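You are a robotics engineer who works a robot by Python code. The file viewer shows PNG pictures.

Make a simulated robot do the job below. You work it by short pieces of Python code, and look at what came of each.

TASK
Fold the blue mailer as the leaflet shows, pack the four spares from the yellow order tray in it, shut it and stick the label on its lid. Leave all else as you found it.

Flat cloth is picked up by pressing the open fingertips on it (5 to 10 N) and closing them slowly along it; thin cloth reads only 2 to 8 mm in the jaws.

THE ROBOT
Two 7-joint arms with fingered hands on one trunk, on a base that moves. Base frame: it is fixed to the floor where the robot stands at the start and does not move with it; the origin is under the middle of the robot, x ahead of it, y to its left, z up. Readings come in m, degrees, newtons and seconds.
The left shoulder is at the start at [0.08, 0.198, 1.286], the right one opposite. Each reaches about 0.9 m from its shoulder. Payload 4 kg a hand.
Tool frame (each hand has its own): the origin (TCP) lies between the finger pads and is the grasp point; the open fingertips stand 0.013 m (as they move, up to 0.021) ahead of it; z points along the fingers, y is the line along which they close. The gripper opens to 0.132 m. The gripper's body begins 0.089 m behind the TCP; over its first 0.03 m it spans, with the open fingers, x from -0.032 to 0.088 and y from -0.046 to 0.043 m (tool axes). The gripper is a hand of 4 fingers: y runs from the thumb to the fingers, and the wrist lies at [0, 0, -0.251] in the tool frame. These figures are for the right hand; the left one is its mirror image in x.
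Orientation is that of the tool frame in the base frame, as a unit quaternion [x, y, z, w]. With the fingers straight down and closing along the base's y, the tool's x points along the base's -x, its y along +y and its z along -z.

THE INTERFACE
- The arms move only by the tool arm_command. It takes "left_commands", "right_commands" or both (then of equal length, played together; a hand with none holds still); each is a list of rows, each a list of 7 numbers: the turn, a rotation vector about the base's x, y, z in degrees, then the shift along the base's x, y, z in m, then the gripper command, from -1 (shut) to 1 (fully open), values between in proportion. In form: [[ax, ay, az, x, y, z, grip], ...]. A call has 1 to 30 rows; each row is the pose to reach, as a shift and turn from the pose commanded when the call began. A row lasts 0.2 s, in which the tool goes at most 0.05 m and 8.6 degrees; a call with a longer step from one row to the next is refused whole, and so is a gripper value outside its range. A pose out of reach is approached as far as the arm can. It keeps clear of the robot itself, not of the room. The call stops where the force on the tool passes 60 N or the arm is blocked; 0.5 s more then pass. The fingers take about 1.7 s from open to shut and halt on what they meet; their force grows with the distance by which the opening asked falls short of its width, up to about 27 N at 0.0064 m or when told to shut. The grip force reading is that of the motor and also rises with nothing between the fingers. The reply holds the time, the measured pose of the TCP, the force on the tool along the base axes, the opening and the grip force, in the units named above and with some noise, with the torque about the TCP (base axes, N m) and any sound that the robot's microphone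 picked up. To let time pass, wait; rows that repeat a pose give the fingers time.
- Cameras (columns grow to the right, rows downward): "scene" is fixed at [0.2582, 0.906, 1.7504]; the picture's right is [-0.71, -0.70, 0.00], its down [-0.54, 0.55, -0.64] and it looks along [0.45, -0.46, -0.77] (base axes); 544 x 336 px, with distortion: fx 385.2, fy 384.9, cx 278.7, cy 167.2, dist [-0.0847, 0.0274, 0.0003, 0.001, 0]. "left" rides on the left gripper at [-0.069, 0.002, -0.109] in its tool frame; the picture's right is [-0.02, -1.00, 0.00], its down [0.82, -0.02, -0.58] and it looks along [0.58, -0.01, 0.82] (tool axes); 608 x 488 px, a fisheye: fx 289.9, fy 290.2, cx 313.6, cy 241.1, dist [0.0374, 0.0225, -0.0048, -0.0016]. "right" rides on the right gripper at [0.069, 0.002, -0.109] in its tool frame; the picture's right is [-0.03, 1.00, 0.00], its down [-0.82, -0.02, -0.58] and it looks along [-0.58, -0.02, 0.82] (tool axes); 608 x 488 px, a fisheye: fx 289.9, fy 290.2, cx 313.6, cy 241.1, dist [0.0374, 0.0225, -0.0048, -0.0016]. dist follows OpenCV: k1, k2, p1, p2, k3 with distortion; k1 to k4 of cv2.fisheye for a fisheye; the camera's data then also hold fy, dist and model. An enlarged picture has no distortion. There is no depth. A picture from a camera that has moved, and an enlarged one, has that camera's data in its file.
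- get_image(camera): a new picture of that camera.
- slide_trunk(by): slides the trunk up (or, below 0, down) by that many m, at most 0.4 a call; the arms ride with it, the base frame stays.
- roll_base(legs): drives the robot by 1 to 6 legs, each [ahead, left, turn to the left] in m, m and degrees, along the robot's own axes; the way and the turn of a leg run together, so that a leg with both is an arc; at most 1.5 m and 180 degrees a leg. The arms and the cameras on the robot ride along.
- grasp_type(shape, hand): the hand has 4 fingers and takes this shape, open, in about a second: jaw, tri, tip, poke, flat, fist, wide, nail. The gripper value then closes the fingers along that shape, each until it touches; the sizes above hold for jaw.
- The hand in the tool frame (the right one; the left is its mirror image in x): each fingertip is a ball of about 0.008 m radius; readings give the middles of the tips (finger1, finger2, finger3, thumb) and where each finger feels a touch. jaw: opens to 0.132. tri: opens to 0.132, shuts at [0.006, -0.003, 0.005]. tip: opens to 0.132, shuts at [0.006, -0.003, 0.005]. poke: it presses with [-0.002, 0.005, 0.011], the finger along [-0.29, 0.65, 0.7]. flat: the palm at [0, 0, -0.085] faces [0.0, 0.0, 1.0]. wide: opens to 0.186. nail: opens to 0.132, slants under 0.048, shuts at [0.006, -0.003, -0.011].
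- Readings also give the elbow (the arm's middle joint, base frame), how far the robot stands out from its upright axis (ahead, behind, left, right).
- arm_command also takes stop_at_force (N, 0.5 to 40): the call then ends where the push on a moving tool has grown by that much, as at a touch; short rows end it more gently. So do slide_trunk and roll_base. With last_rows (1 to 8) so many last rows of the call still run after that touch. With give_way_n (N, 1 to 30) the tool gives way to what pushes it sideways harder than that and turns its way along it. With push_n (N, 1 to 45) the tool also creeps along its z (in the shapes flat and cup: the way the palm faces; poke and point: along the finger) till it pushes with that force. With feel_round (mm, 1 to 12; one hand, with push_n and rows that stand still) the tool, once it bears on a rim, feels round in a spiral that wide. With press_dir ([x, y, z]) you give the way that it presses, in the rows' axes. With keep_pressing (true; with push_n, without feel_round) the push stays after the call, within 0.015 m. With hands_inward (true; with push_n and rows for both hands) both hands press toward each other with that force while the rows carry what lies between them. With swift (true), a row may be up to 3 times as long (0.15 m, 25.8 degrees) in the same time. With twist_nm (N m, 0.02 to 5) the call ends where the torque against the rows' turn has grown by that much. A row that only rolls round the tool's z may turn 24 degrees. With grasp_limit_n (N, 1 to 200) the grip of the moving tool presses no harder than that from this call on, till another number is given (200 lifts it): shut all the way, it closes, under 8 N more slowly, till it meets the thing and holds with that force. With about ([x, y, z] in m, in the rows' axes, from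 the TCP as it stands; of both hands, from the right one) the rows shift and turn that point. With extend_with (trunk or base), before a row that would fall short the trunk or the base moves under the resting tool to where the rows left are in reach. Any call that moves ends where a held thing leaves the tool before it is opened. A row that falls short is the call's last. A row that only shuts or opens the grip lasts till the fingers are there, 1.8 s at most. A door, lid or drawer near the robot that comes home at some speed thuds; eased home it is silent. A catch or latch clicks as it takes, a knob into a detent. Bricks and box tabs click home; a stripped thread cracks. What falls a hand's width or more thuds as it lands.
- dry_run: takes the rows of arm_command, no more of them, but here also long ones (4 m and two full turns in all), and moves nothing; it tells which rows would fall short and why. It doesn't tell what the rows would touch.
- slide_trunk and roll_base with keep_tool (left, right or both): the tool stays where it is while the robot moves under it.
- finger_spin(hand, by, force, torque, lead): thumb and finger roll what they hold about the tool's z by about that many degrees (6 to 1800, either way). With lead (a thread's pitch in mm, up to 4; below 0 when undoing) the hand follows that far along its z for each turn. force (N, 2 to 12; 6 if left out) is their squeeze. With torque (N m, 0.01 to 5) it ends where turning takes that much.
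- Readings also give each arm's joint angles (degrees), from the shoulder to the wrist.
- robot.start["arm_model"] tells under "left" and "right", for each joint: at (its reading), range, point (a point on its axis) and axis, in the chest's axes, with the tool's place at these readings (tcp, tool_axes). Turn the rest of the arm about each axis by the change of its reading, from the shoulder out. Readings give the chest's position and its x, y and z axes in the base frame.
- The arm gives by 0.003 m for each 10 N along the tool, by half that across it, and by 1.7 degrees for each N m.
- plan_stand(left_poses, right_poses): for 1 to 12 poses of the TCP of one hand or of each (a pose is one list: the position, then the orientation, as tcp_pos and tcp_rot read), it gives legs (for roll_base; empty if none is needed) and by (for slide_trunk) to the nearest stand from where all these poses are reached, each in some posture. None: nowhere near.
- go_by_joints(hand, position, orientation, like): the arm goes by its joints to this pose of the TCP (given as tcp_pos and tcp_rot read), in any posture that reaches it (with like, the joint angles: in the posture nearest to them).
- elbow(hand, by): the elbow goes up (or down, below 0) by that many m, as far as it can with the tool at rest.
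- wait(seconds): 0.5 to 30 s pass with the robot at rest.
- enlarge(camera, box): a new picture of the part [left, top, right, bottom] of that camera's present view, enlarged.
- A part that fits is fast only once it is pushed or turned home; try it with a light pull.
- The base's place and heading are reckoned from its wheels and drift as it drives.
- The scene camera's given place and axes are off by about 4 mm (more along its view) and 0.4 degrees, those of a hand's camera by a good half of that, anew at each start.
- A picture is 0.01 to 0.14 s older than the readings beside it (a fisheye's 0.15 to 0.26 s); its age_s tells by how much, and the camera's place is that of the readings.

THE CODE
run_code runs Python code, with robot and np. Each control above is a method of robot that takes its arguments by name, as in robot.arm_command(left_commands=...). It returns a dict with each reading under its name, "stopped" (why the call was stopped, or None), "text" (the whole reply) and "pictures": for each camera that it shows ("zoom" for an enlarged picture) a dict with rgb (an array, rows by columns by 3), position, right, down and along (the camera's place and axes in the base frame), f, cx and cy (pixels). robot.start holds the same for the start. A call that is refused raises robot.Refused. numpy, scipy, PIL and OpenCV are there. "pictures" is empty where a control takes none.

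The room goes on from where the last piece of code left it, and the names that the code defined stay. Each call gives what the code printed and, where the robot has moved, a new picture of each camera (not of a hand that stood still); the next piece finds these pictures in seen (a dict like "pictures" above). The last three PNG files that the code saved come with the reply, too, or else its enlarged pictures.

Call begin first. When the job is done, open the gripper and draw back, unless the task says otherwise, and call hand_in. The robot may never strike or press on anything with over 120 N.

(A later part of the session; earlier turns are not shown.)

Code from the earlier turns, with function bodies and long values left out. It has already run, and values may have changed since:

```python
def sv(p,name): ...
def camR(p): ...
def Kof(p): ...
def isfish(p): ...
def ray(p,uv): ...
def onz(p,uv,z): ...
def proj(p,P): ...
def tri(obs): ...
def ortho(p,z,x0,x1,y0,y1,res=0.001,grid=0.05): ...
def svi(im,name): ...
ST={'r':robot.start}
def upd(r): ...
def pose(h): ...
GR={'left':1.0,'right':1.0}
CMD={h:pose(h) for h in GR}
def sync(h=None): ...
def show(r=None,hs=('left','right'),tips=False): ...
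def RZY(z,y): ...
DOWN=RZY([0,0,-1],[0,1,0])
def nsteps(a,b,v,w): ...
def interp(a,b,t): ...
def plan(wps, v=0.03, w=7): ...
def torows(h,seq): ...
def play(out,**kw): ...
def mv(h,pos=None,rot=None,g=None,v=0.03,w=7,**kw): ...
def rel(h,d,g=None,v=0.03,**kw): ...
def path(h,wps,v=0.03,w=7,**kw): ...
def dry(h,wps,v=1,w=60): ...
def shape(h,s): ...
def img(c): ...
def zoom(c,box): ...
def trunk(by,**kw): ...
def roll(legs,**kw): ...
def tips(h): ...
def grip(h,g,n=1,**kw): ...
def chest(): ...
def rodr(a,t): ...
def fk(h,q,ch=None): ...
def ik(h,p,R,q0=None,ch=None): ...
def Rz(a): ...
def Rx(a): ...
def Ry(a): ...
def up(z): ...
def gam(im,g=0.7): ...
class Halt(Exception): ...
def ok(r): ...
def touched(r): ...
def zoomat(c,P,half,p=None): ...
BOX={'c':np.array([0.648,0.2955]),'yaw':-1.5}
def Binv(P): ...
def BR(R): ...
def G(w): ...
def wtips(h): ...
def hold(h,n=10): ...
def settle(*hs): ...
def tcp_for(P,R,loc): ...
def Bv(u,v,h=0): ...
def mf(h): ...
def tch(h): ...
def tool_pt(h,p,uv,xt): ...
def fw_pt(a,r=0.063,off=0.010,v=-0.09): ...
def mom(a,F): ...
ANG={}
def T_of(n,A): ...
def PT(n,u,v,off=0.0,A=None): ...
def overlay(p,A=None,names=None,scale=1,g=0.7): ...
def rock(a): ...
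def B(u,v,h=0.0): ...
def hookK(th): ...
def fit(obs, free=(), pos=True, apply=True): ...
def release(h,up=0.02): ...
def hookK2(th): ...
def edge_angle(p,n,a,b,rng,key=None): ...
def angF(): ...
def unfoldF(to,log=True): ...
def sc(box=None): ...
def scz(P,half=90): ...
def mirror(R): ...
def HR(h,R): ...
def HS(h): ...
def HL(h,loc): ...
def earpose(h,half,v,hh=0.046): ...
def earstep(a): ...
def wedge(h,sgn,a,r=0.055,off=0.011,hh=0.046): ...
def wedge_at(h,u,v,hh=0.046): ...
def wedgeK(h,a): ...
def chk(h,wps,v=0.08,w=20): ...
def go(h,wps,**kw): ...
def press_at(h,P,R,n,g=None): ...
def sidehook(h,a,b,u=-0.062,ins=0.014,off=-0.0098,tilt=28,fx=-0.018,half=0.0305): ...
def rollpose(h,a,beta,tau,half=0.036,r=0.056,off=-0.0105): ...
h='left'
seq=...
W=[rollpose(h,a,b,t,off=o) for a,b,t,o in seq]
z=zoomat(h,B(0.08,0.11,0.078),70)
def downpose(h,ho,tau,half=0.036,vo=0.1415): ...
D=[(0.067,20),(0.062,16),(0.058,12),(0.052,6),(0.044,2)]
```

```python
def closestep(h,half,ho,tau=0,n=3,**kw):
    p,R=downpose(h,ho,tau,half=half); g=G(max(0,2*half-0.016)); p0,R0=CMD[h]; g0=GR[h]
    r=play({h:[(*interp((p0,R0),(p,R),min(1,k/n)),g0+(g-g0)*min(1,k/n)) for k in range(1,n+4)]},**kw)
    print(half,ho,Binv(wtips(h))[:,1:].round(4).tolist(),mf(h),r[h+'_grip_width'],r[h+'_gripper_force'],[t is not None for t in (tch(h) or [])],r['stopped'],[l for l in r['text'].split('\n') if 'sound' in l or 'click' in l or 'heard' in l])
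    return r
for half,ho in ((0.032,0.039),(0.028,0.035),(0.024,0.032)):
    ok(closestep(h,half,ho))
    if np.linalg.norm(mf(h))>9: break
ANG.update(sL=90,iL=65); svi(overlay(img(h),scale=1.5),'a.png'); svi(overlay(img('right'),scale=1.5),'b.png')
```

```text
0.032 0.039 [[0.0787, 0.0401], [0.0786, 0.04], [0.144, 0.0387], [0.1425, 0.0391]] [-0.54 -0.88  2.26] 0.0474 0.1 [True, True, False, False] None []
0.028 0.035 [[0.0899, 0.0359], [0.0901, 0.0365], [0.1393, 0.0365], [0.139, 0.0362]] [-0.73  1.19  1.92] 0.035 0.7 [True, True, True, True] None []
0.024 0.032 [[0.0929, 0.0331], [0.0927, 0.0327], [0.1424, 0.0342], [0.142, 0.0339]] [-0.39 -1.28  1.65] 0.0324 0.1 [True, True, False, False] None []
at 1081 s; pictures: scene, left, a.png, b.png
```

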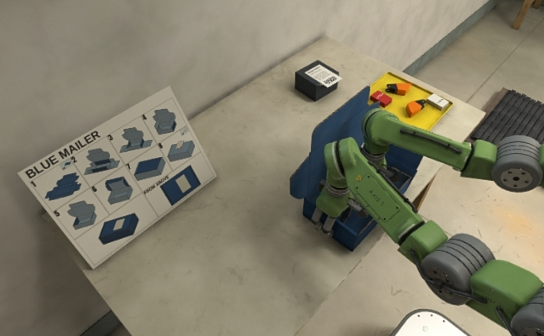

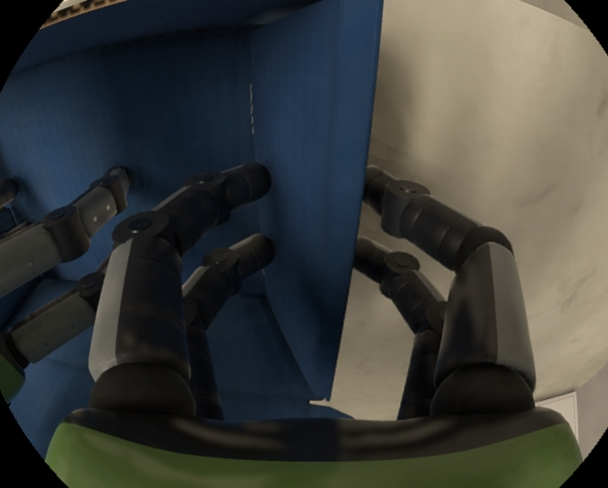

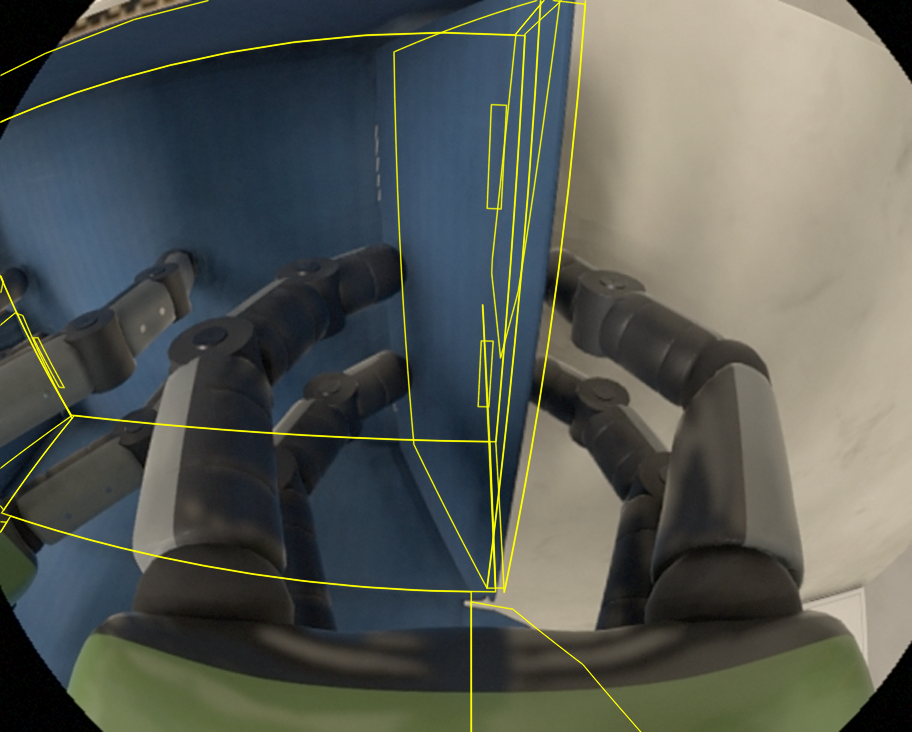

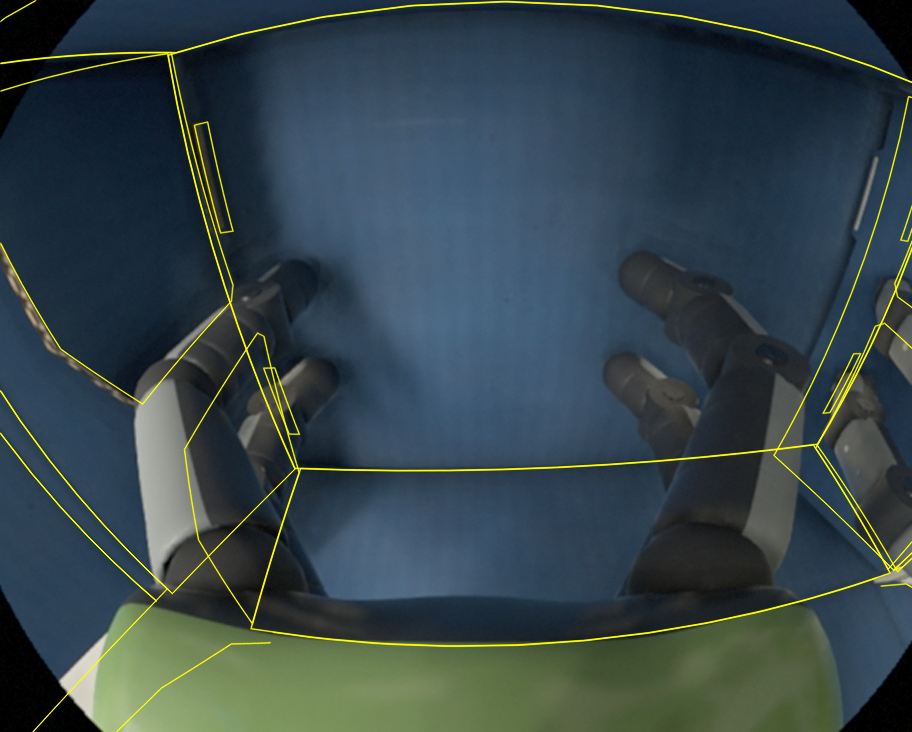

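```python
_dp=downpose
def downpose(h,ho,tau,half=0.036,vo=None): return _dp(h,ho,tau,half,vo or VO)
VO=0.1395
for half,ho in ((0.020,0.030),(0.017,0.029),(0.014,0.028),(0.012,0.028)):
    r=ok(closestep(h,half,ho))
    if np.linalg.norm(mf(h))>12: break
print(r['text'])
ANG.update(sL=90,iL=90); svi(overlay(img(h),scale=1.5),'a.png'); svi(gam(img('right')['rgb'],0.55),'b.png')
```

```text
0.02 0.03 [[0.0997, 0.0294], [0.0994, 0.0304], [0.1395, 0.0301], [0.1394, 0.0309]] [-0.15 -1.29  1.37] 0.0236 0.1 [True, True, False, False] None []
0.017 0.029 [[0.1079, 0.03], [0.1077, 0.0307], [0.1371, 0.0307], [0.1366, 0.0305]] [ 0.92 -0.93 -0.09] 0.0192 5.6 [True, True, True, True] None []
0.014 0.028 [[0.1158, 0.0312], [0.1161, 0.0314], [0.135, 0.0326], [0.1355, 0.0315]] [ 1.18 -0.26 -0.05] 0.0178 24.1 [True, True, True, True] None []
0.012 0.028 [[0.1154, 0.0313], [0.1158, 0.0315], [0.1347, 0.0327], [0.1349, 0.0312]] [ 2.21 -3.76 -0.8 ] 0.0174 26.7 [True, True, True, True] None []
time_s: 1088.9
left_tcp_pos: [0.5397, 0.4228, 0.8853]
left_tcp_rot: [1.0, 0.017, 0.001, -0.001]
left_force: [1.5, -3.9, -1.1]
left_mean force: [2.21, -3.76, -0.8]
left_moment: [-0.04, 0.01, 0.01]
left_grip_width: 0.0174
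left_gripper_force: 26.7
left_shape: jaw
left_fingertips: [[-0.0174, 0.0105, 0.0019], [0.0179, 0.0101, 0.0018], [0.0174, -0.0088, 0.0007], [-0.0184, -0.009, 0.0021]]
left_touch: [[-0.0176, 0.0047, 0.0024], [0.0181, 0.0053, 0.0018], [0.0176, -0.004, 0.0015], [-0.0193, -0.0041, 0.0022]]
left_joint angles: [-10.0, -10.2, 59.8, 47.2, 40.3, -119.0, -37.7]
left_elbow: [0.2373, 0.4759, 1.1329]
right_tcp_pos: [0.5553, 0.2502, 0.8662]
right_tcp_rot: [-0.016, 1.0, 0.0, 0.003]
right_force: [-4.5, -0.5, 19.3]
right_mean force: [-4.5, -0.58, 20.7]
right_still pressing with: 20
right_moment: [-0.09, -0.03, 0.02]
right_grip_width: 0.0899
right_gripper_force: 0.1
right_shape: jaw
right_fingertips: [[0.0182, 0.0534, 0.0049], [-0.0175, 0.0534, 0.0053], [-0.0177, -0.0518, 0.0057], [0.0186, -0.0535, 0.0053]]
right_touch: [[0.0203, 0.0571, 0.0136], [-0.0172, 0.0562, 0.0133], [-0.0168, -0.0546, 0.0134], -]
right_joint angles: [-18.7, 0.5, 49.7, 43.4, 37.6, -114.2, -35.4]
right_elbow: [0.2635, 0.1519, 1.133]
left joints allow a turn about the tool's z of: [140.0, -220.0]
trunk travel left (down, up): [-0.791, 0.049]
robot x, y, heading: [0.0336, 0.2979, 0.1]
stands out: [0.577, 0.275, 0.276, 0.284]
chest position: [0.0383, 0.3004, 1.3842]
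chest axes: [[1.0, 0.0007, -0.0005], [-0.0007, 1.0, 0.0002], [0.0005, -0.0002, 1.0]]
stops so far: 2
at 1089 s; pictures: scene, left, a.png, b.png
```

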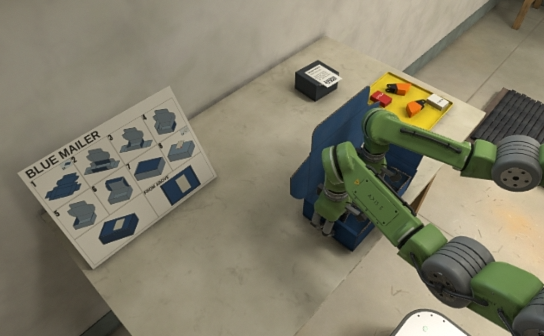

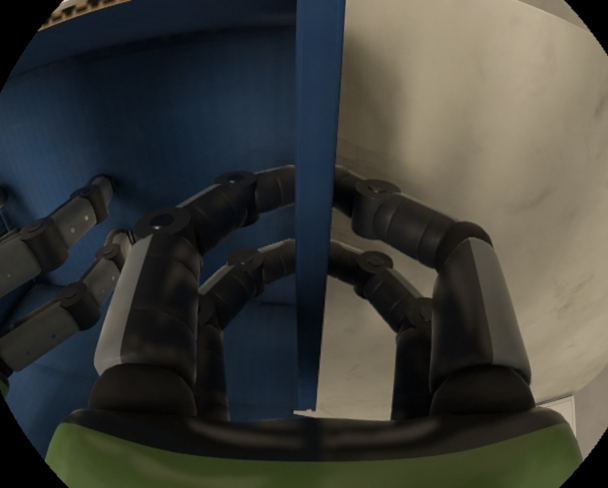

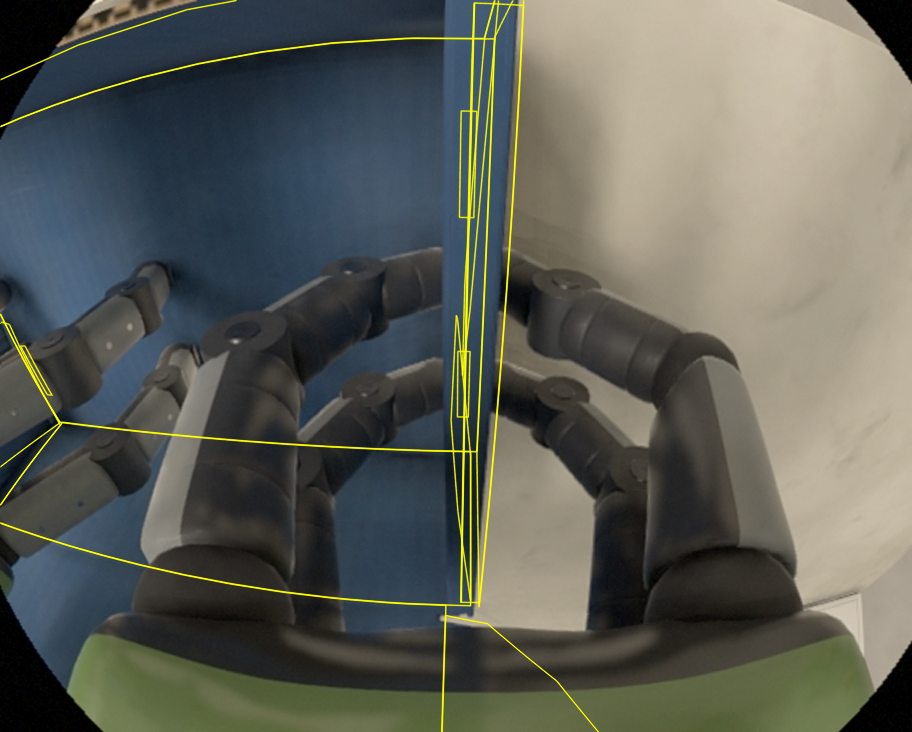

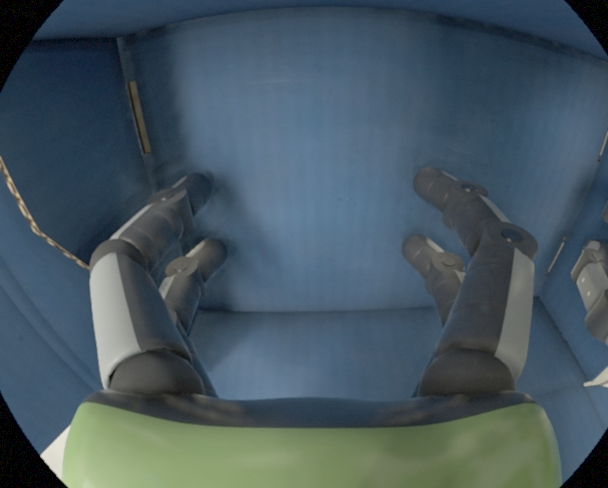

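```python
a=zoom('right',[520,215,600,295]); b=zoom('right',[548,100,608,180])
svi(gam(a['rgb'],0.5),'a.png'); svi(gam(b['rgb'],0.5),'b.png')
```

```text
at 1089 s; pictures: a.png, b.png
```

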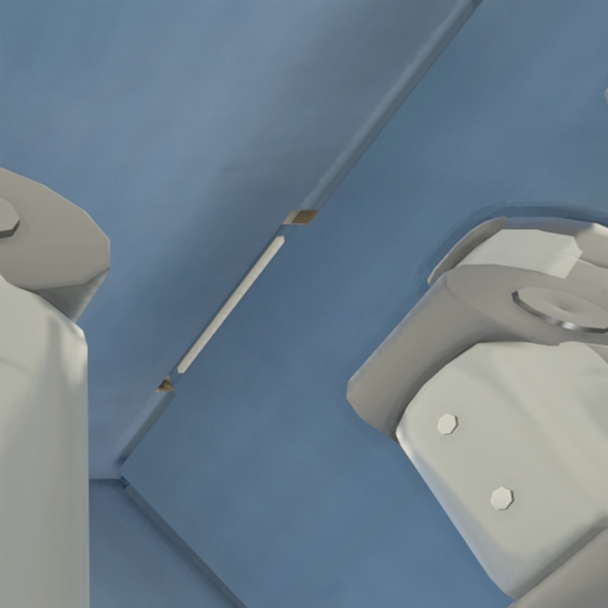

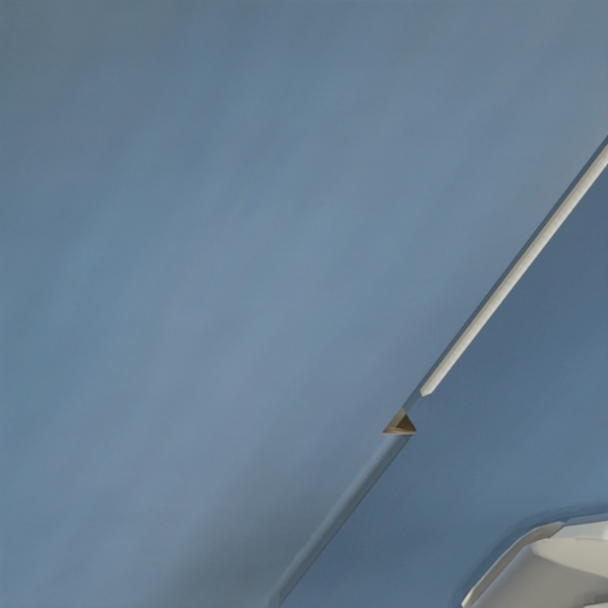

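```python
KN=('time_s','tcp_pos','tcp_rot','_force','mean force','_moment','grip_width','_shape','fingertips','joint angles','_elbow','trunk travel','robot x','stands out','chest ','_touch','joints allow','still pressing','stops so far','stopped in row')
def upd(r):
    if 'left_tcp_pos' in r:
        ST['r']=r
        for l in r['text'].split('\n'):
            if not any(k in l.split(':')[0] for k in KN): print('   >>',r['time_s'],l)
    return r
VO=0.141
ok(closestep(h,0.015,0.029)); ok(closestep(h,0.02,0.029)); upd(robot.wait(seconds=1))
a=zoom('right',[520,215,600,295]); svi(gam(a['rgb'],0.5),'a.png')
```

```text
0.015 0.029 [[0.1166, 0.0311], [0.1162, 0.0307], [0.1376, 0.0309], [0.1379, 0.032]] [ 1.32 -1.13 -0.74] 0.0164 9.4 [True, True, True, True] None []
   >> 1092.3 heard: click, click
0.02 0.029 [[0.1087, 0.0328], [0.1082, 0.0341], [0.1382, 0.0335], [0.138, 0.0341]] [-0.35  2.   -0.61] 0.0236 0.0 [False, False, True, True] None ['heard: click, click']
at 1093 s; pictures: scene, left, a.png
```

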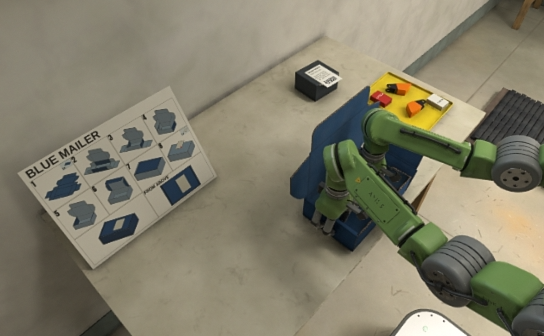

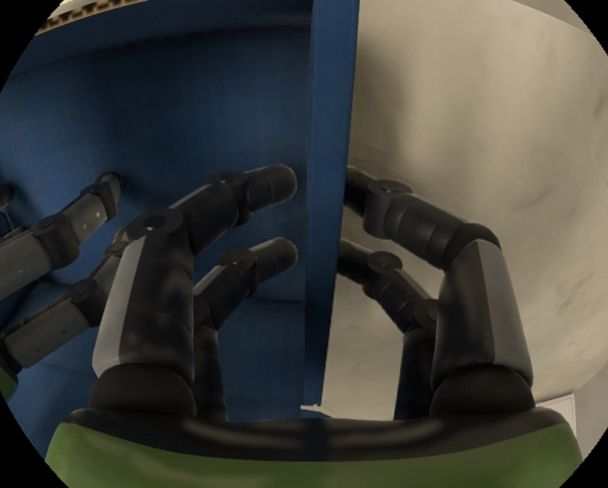

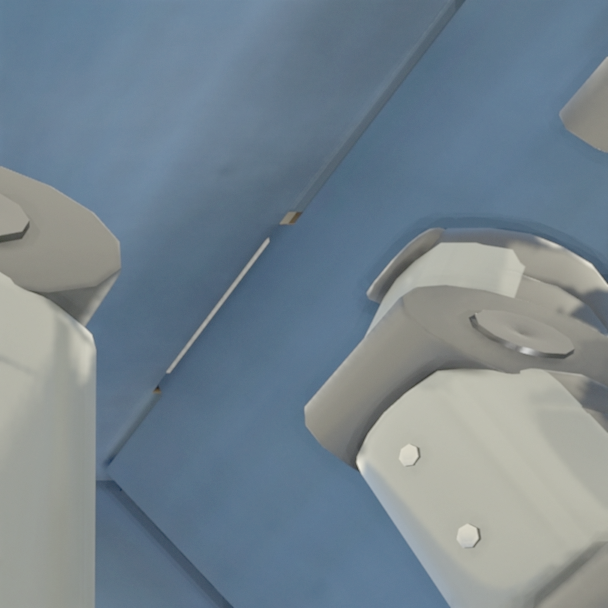

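```python
VO=0.149
ok(closestep(h,0.028,0.031)); ok(rel(h,[0,0,0.09],v=0.012)); ANG.update(oL=90,sL=90,iL=90,eFL=90,eKL=90)
go(h,[(B(-0.02,0.22,0.15),HR(h,Rx(20)*DOWN))]); settle(h)
svi(overlay(scz(B(0,0.05,0.08),100),scale=2),'b.png'); svi(overlay(img(h),scale=1.5),'a.png'); a=zoom('right',[520,215,600,295]); svi(gam(a['rgb'],0.5),'c.png')
```

```text
0.028 0.031 [[0.094, 0.0311], [0.0939, 0.0313], [0.1496, 0.0315], [0.1505, 0.0309]] [ 0.04  0.17 -0.07] 0.0411 0.0 [] None []
at 1100 s; pictures: scene, left, b.png, a.png, c.png
```

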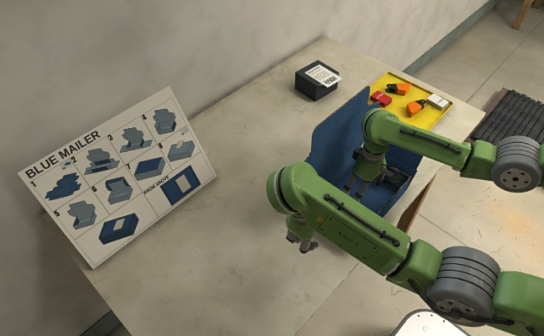

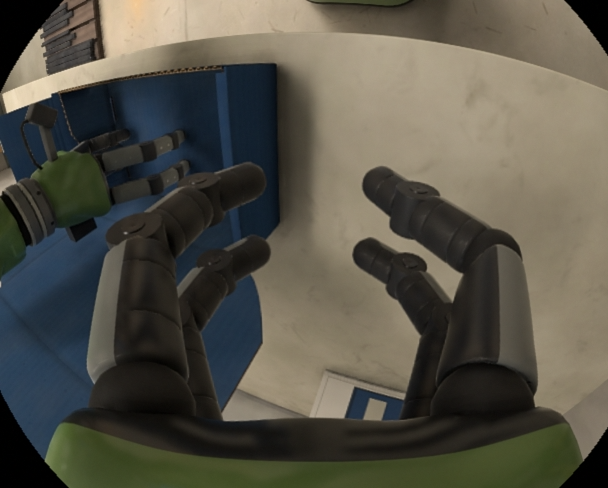

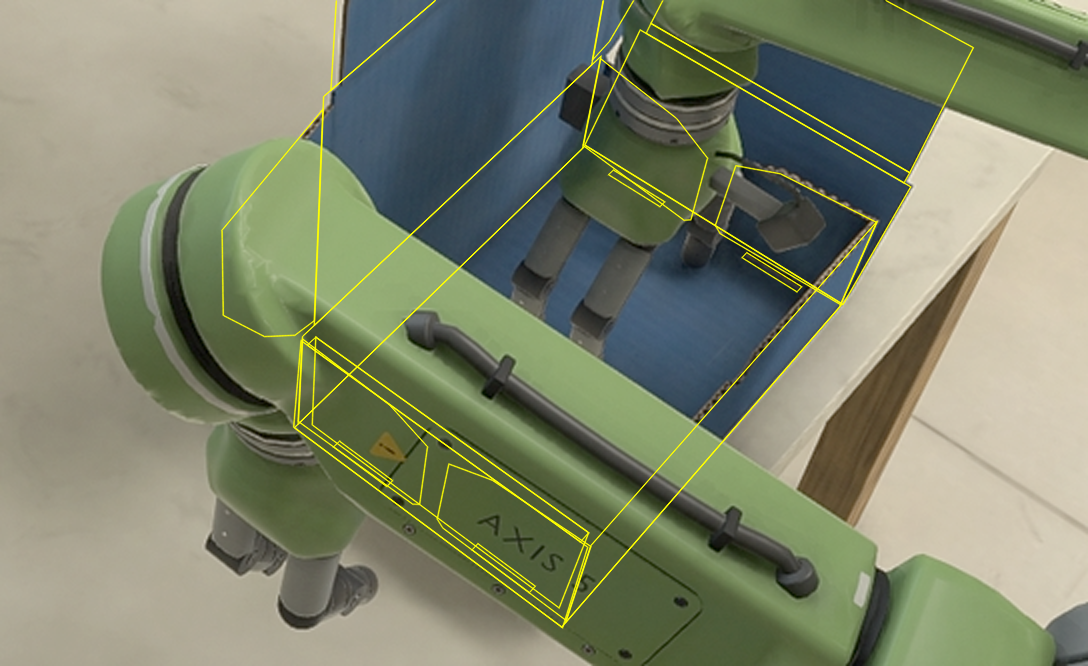

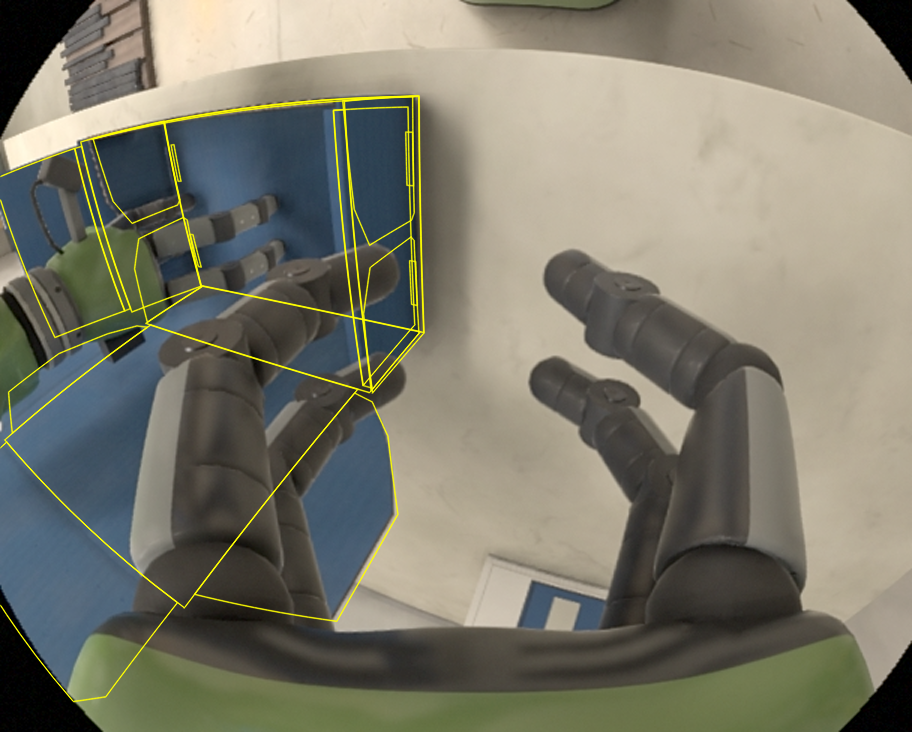

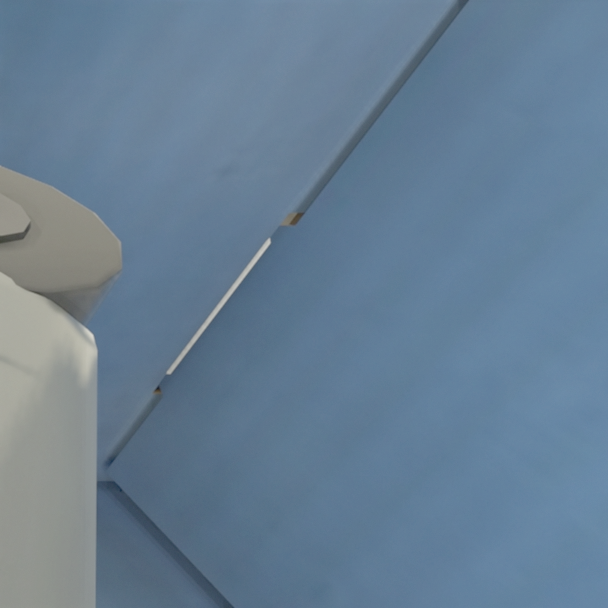

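```python
BOX['c']=np.array([0.5455,0.2958]); ANG.update(K=89.7,lid=0)
release('right',0.03); go('right',[(B(-0.02,-0.04,0.17),HR('right',Ry(-5)*DOWN),G(0.056)),(B(-0.03,-0.20,0.19),HR('right',Rx(15)*Ry(-12)*DOWN)),(B(0,-0.30,0.16),HR('right',Rx(30)*Ry(-3)*DOWN)),(B(0,-0.305,0.14),HR('right',Rx(30)*DOWN))])
go('left',[(B(-0.01,0.045,0.13),HR('left',DOWN),G(0.09))]); grip('left',G(0.09),3); settle('left','right')
press_at('left',B(-0.005,0.042),HR('left',DOWN),20)
pr_=img('right'); svi(overlay(pr_,scale=2),'a.png'); svi(overlay(img('left'),scale=1.5,g=0.55),'b.png')
```

```text
at 1115 s; pictures: scene, right, left, a.png, b.png
```

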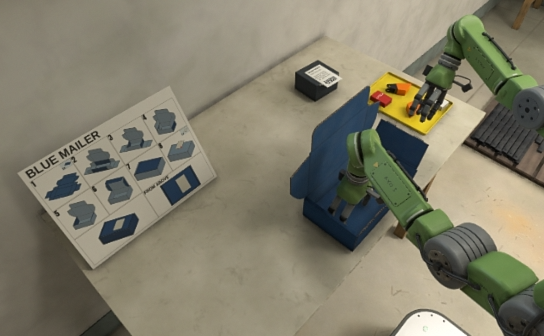

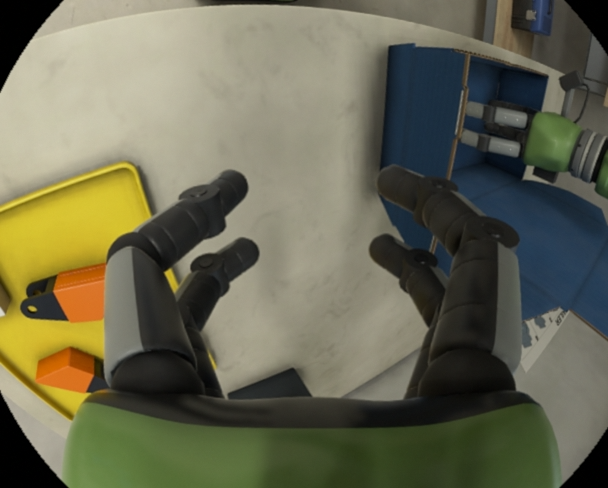

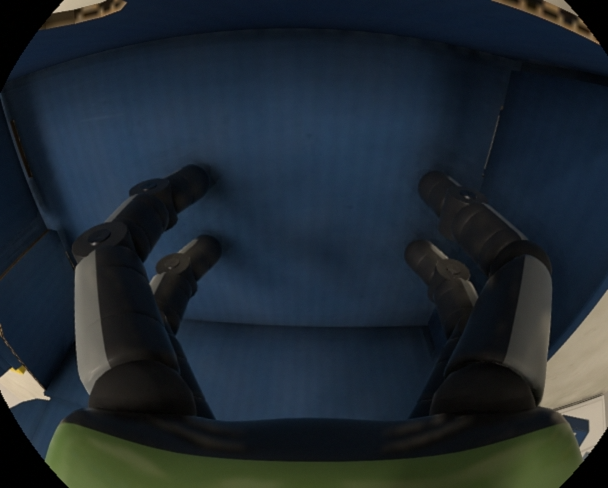

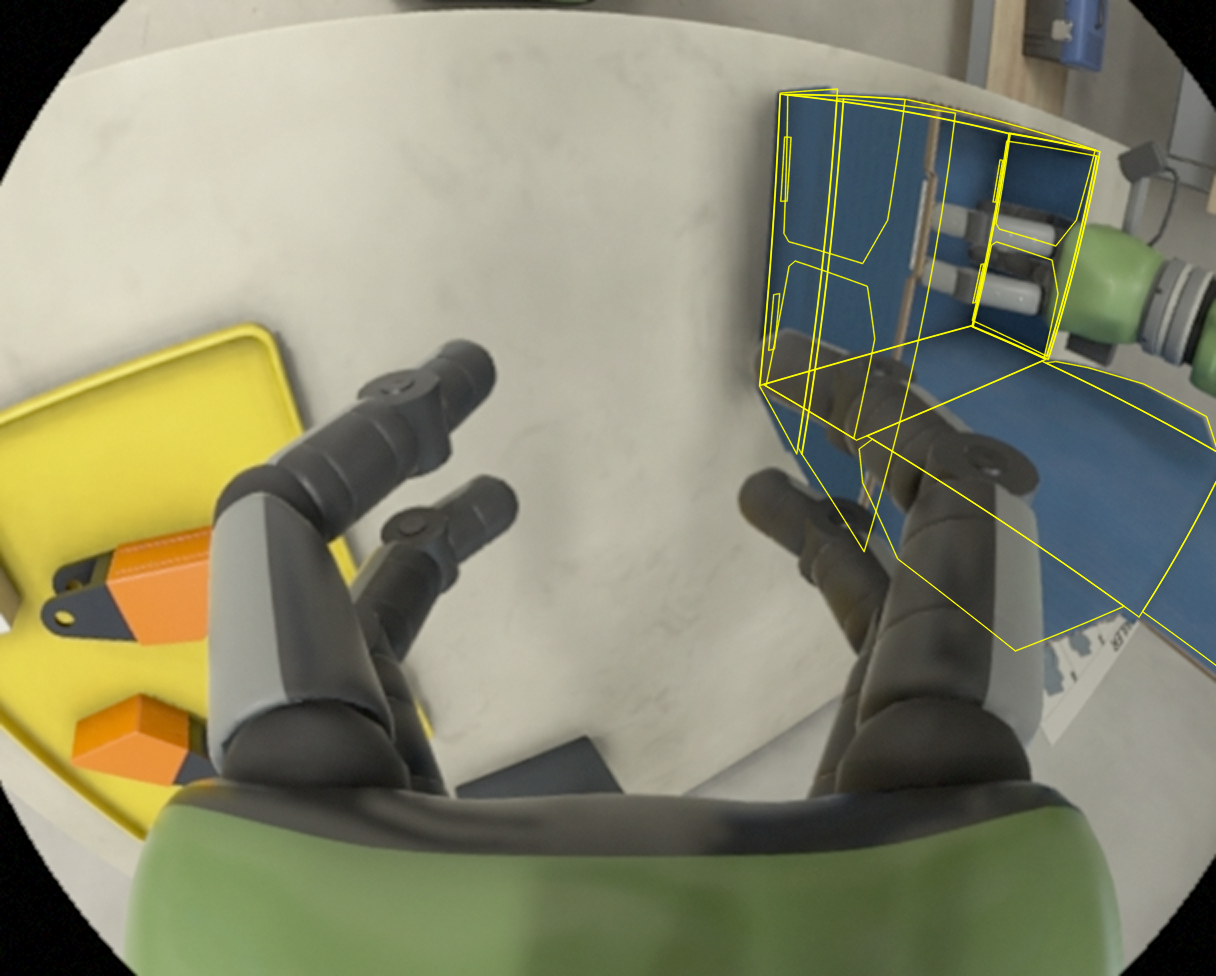

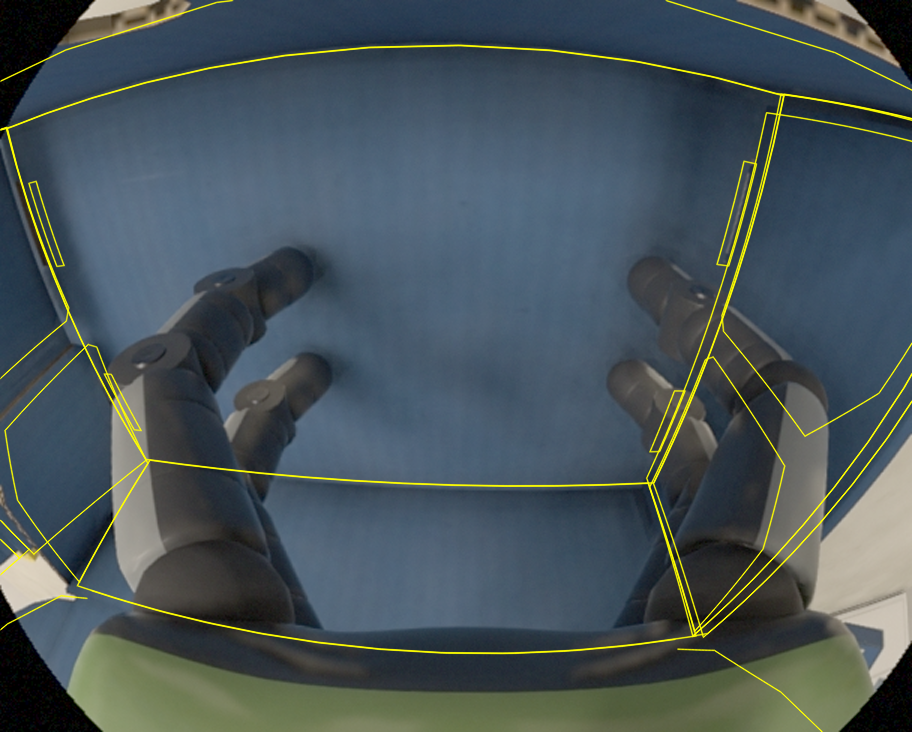

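```python
h='right'; settle(h)
seq=[(58,0,32,-0.03),(66,8,32,-0.0105),(74,12,30,-0.0105),(82,14,28,-0.0105),(90,18,25,-0.0105),(90,30,22,-0.0105),(90,45,20,-0.0105),(90,60,20,-0.0105)]
W=[rollpose(h,a,b,t,off=o) for a,b,t,o in seq]
VO=0.1405
chk(h,W+[downpose(h,*d) for d in D])
ok(path(h,W[:1],v=0.015))
for k in range(1,len(W)):
    ok(path(h,W[k:k+1],v=0.006,w=2)); settle(); print(seq[k],mf(h),tch(h))
    if k==4: ANG.update(oR=88,sR=8,iR=8); svi(overlay(img(h),scale=1.5),'b.png')
    if np.linalg.norm(mf(h))>5: break
else:
    ok(path(h,[rollpose(h,90,72,20,r=0.054),rollpose(h,90,82,20,r=0.053)],v=0.005,w=2)); settle(); print(mf(h),tch(h))
ANG.update(oR=90,sR=70,iR=12); svi(overlay(img(h),scale=1.5),'a.png')
z=zoomat(h,B(-0.08,-0.10,0.078),70); svi(gam(z['rgb']),'c.png')
```

```text
(66, 8, 32, -0.0105) [0.06 0.09 0.04] None
(74, 12, 30, -0.0105) [-0.05 -0.31 -0.06] None
(82, 14, 28, -0.0105) [ 0.16 -0.35 -0.17] None
(90, 18, 25, -0.0105) [-0.2  -0.85 -0.19] [[0.0175, 0.0416, 0.0098], [-0.0178, 0.0417, 0.0092], None, None]
(90, 30, 22, -0.0105) [-0.02 -1.67  0.55] [[0.0179, 0.041, 0.0106], [-0.0179, 0.0412, 0.0109], None, None]
(90, 45, 20, -0.0105) [-0.15 -2.63  1.12] [[0.019, 0.037, 0.0137], [-0.0182, 0.036, 0.0147], None, None]
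(90, 60, 20, -0.0105) [ 0.17 -1.91  1.59] [[0.0192, 0.0371, 0.0148], None, None, None]
[ 0.46 -1.07  1.58] [[0.0197, 0.0377, 0.0143], None, None, None]
at 1132 s; pictures: scene, right, b.png, a.png, c.png
```

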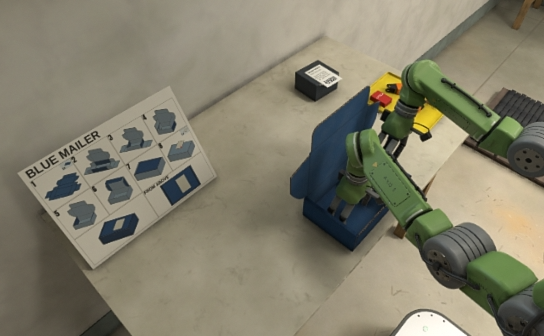

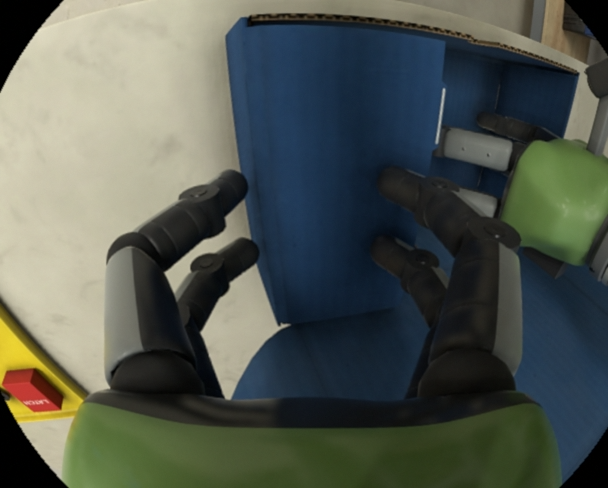

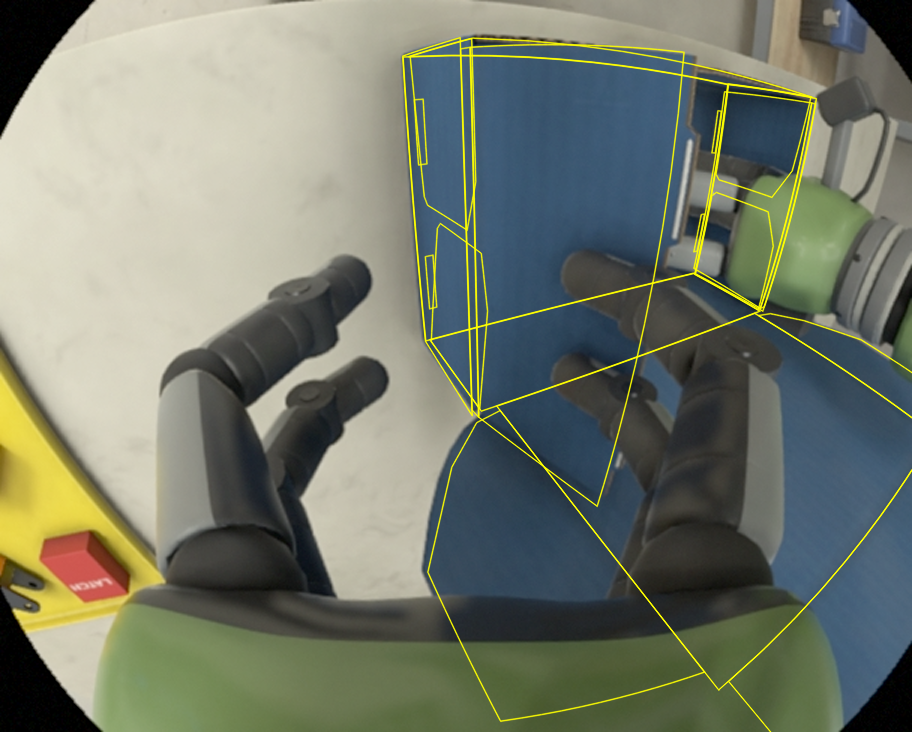

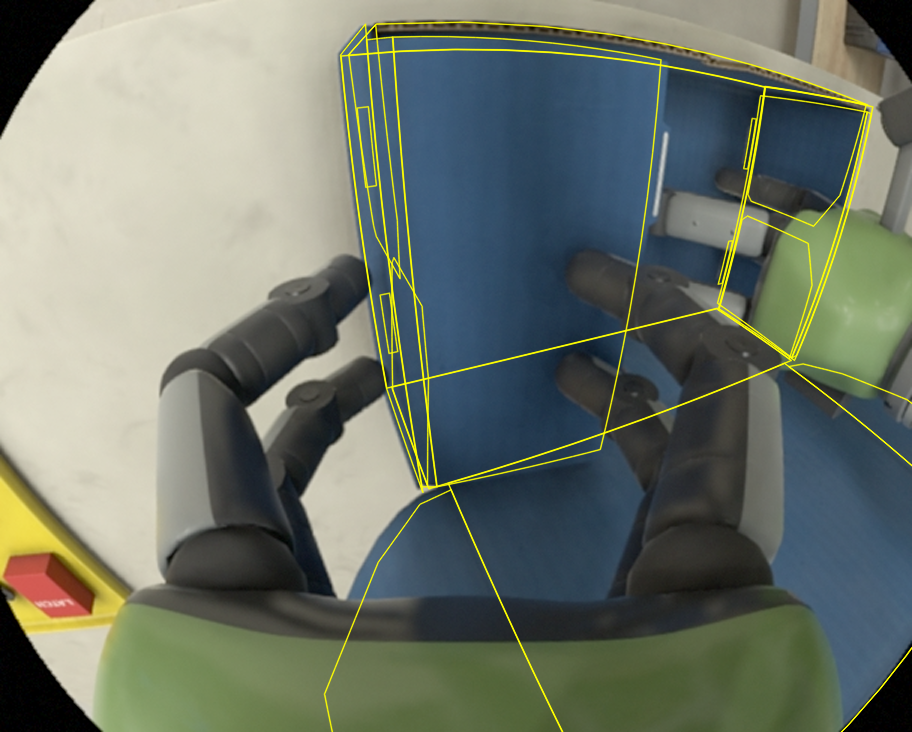

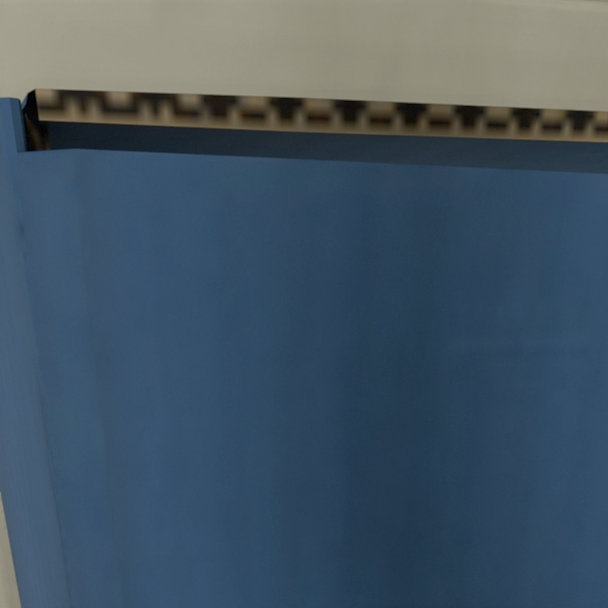

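```python
VO=0.141
for d in D:
    ok(path(h,[downpose(h,*d)],v=0.004,w=2)); settle(); print(d,mf(h),[t is not None for t in (tch(h) or [])])
    if np.linalg.norm(mf(h))>7: raise Halt()
VO=0.1405
for half,ho in ((0.032,0.039),(0.028,0.035),(0.024,0.032),(0.020,0.030),(0.017,0.029),(0.014,0.028)):
    r=ok(closestep(h,half,ho))
    if np.linalg.norm(mf(h))>9: break
ANG.update(sR=90,iR=90); svi(overlay(img(h),scale=1.5),'a.png'); svi(gam(img('left')['rgb'],0.55),'b.png')
```

```text
(0.067, 20) [ 0.8  -0.29  1.54] [True, False, False, False]
(0.062, 16) [ 0.49 -0.34  1.87] [True, True, False, False]
(0.058, 12) [0.33 0.47 1.72] [False, True, False, False]
(0.052, 6) [0.4  0.6  1.97] [True, False, False, False]
(0.044, 2) [-0.16  0.22  1.52] [True, True, False, False]
0.032 0.039 [[-0.0785, 0.0415], [-0.0789, 0.0424], [-0.1402, 0.0405], [-0.1396, 0.0403]] [ 0.3  -2.02  3.39] 0.0476 1.2 [True, True, True, False] None []
0.028 0.035 [[-0.0853, 0.0386], [-0.0852, 0.0385], [-0.14, 0.0377], [-0.1405, 0.0382]] [-0.07 -2.01  3.37] 0.0425 3.8 [True, True, True, False] None []
0.024 0.032 [[-0.0928, 0.0334], [-0.0939, 0.0337], [-0.1411, 0.0332], [-0.1426, 0.0336]] [-0.37 -2.33  2.2 ] 0.0366 8.9 [True, True, True, False] None []
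0.02 0.03 [[-0.1049, 0.0348], [-0.1054, 0.0343], [-0.1385, 0.034], [-0.1373, 0.0352]] [-0.21 -0.71  3.92] 0.0273 13.5 [True, True, True, True] None []
   >> 1147.5 heard: click, click
0.017 0.029 [[-0.116, 0.0352], [-0.1157, 0.0353], [-0.1364, 0.0337], [-0.1368, 0.0337]] [-0.09 -4.12  3.58] 0.0177 4.6 [True, True, True, True] None ['heard: click, click']
0.014 0.028 [[-0.1175, 0.0318], [-0.1172, 0.0319], [-0.1362, 0.0314], [-0.1361, 0.0315]] [ 0.63 -1.35  1.69] 0.018 25.9 [True, True, True, True] None []
at 1149 s; pictures: scene, right, a.png, b.png
```

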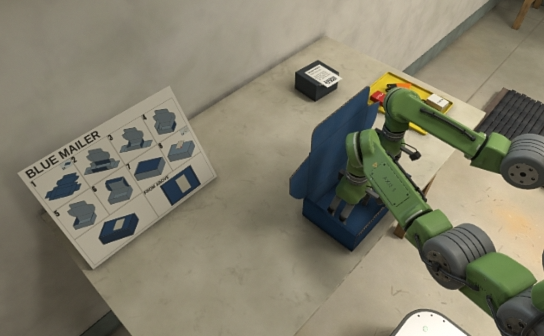

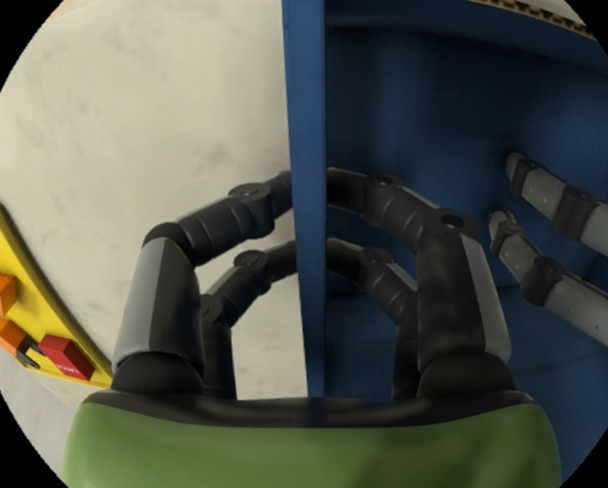

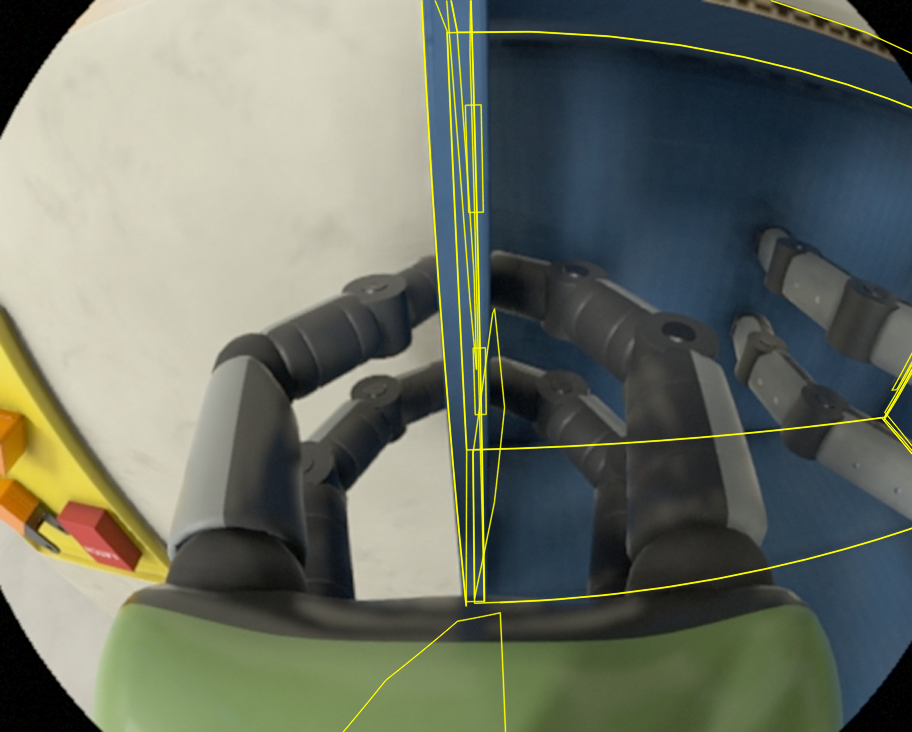

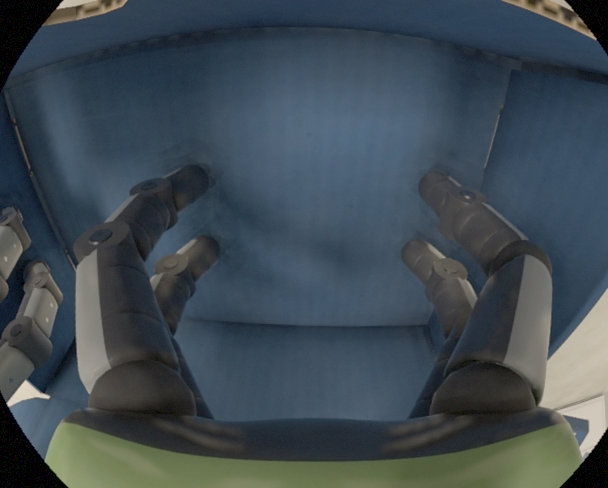

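```python
VO=0.142; ok(closestep(h,0.016,0.029)); VO=0.145; ok(closestep(h,0.02,0.030)); VO=0.153; ok(closestep(h,0.028,0.031))
ok(rel(h,[0,0,0.09],v=0.012)); ANG.update(eFR=90,eKR=90)
go(h,[(B(-0.02,-0.24,0.15),HR(h,Rx(15)*DOWN))]); settle(h)
a=[gam(zoom('left',b)['rgb'],0.5) for b in ([0,100,100,200],[440,95,540,195])]; svi(np.hstack(a),'a.png')
release('left',0.03); go('left',[(B(-0.02,0.03,0.14),None)]); settle('left')
svi(overlay(img('left'),scale=1.5,g=0.55),'b.png')
```

```text
0.016 0.029 [[-0.1163, 0.0334], [-0.1166, 0.0339], [-0.1382, 0.0326], [-0.1388, 0.0328]] [ 0.45 -0.5   0.89] 0.0188 7.1 [True, True, True, True] None []
0.02 0.03 [[-0.106, 0.0314], [-0.1063, 0.0304], [-0.1448, 0.0313], [-0.1446, 0.0309]] [ 0.11 -0.14  0.05] 0.0241 0.0 [] None []
0.028 0.031 [[-0.0976, 0.0308], [-0.0985, 0.0308], [-0.1535, 0.0314], [-0.1534, 0.0312]] [-0.17 -0.18 -0.22] 0.0404 0.0 [] None []
at 1162 s; pictures: scene, right, left, a.png, b.png
```

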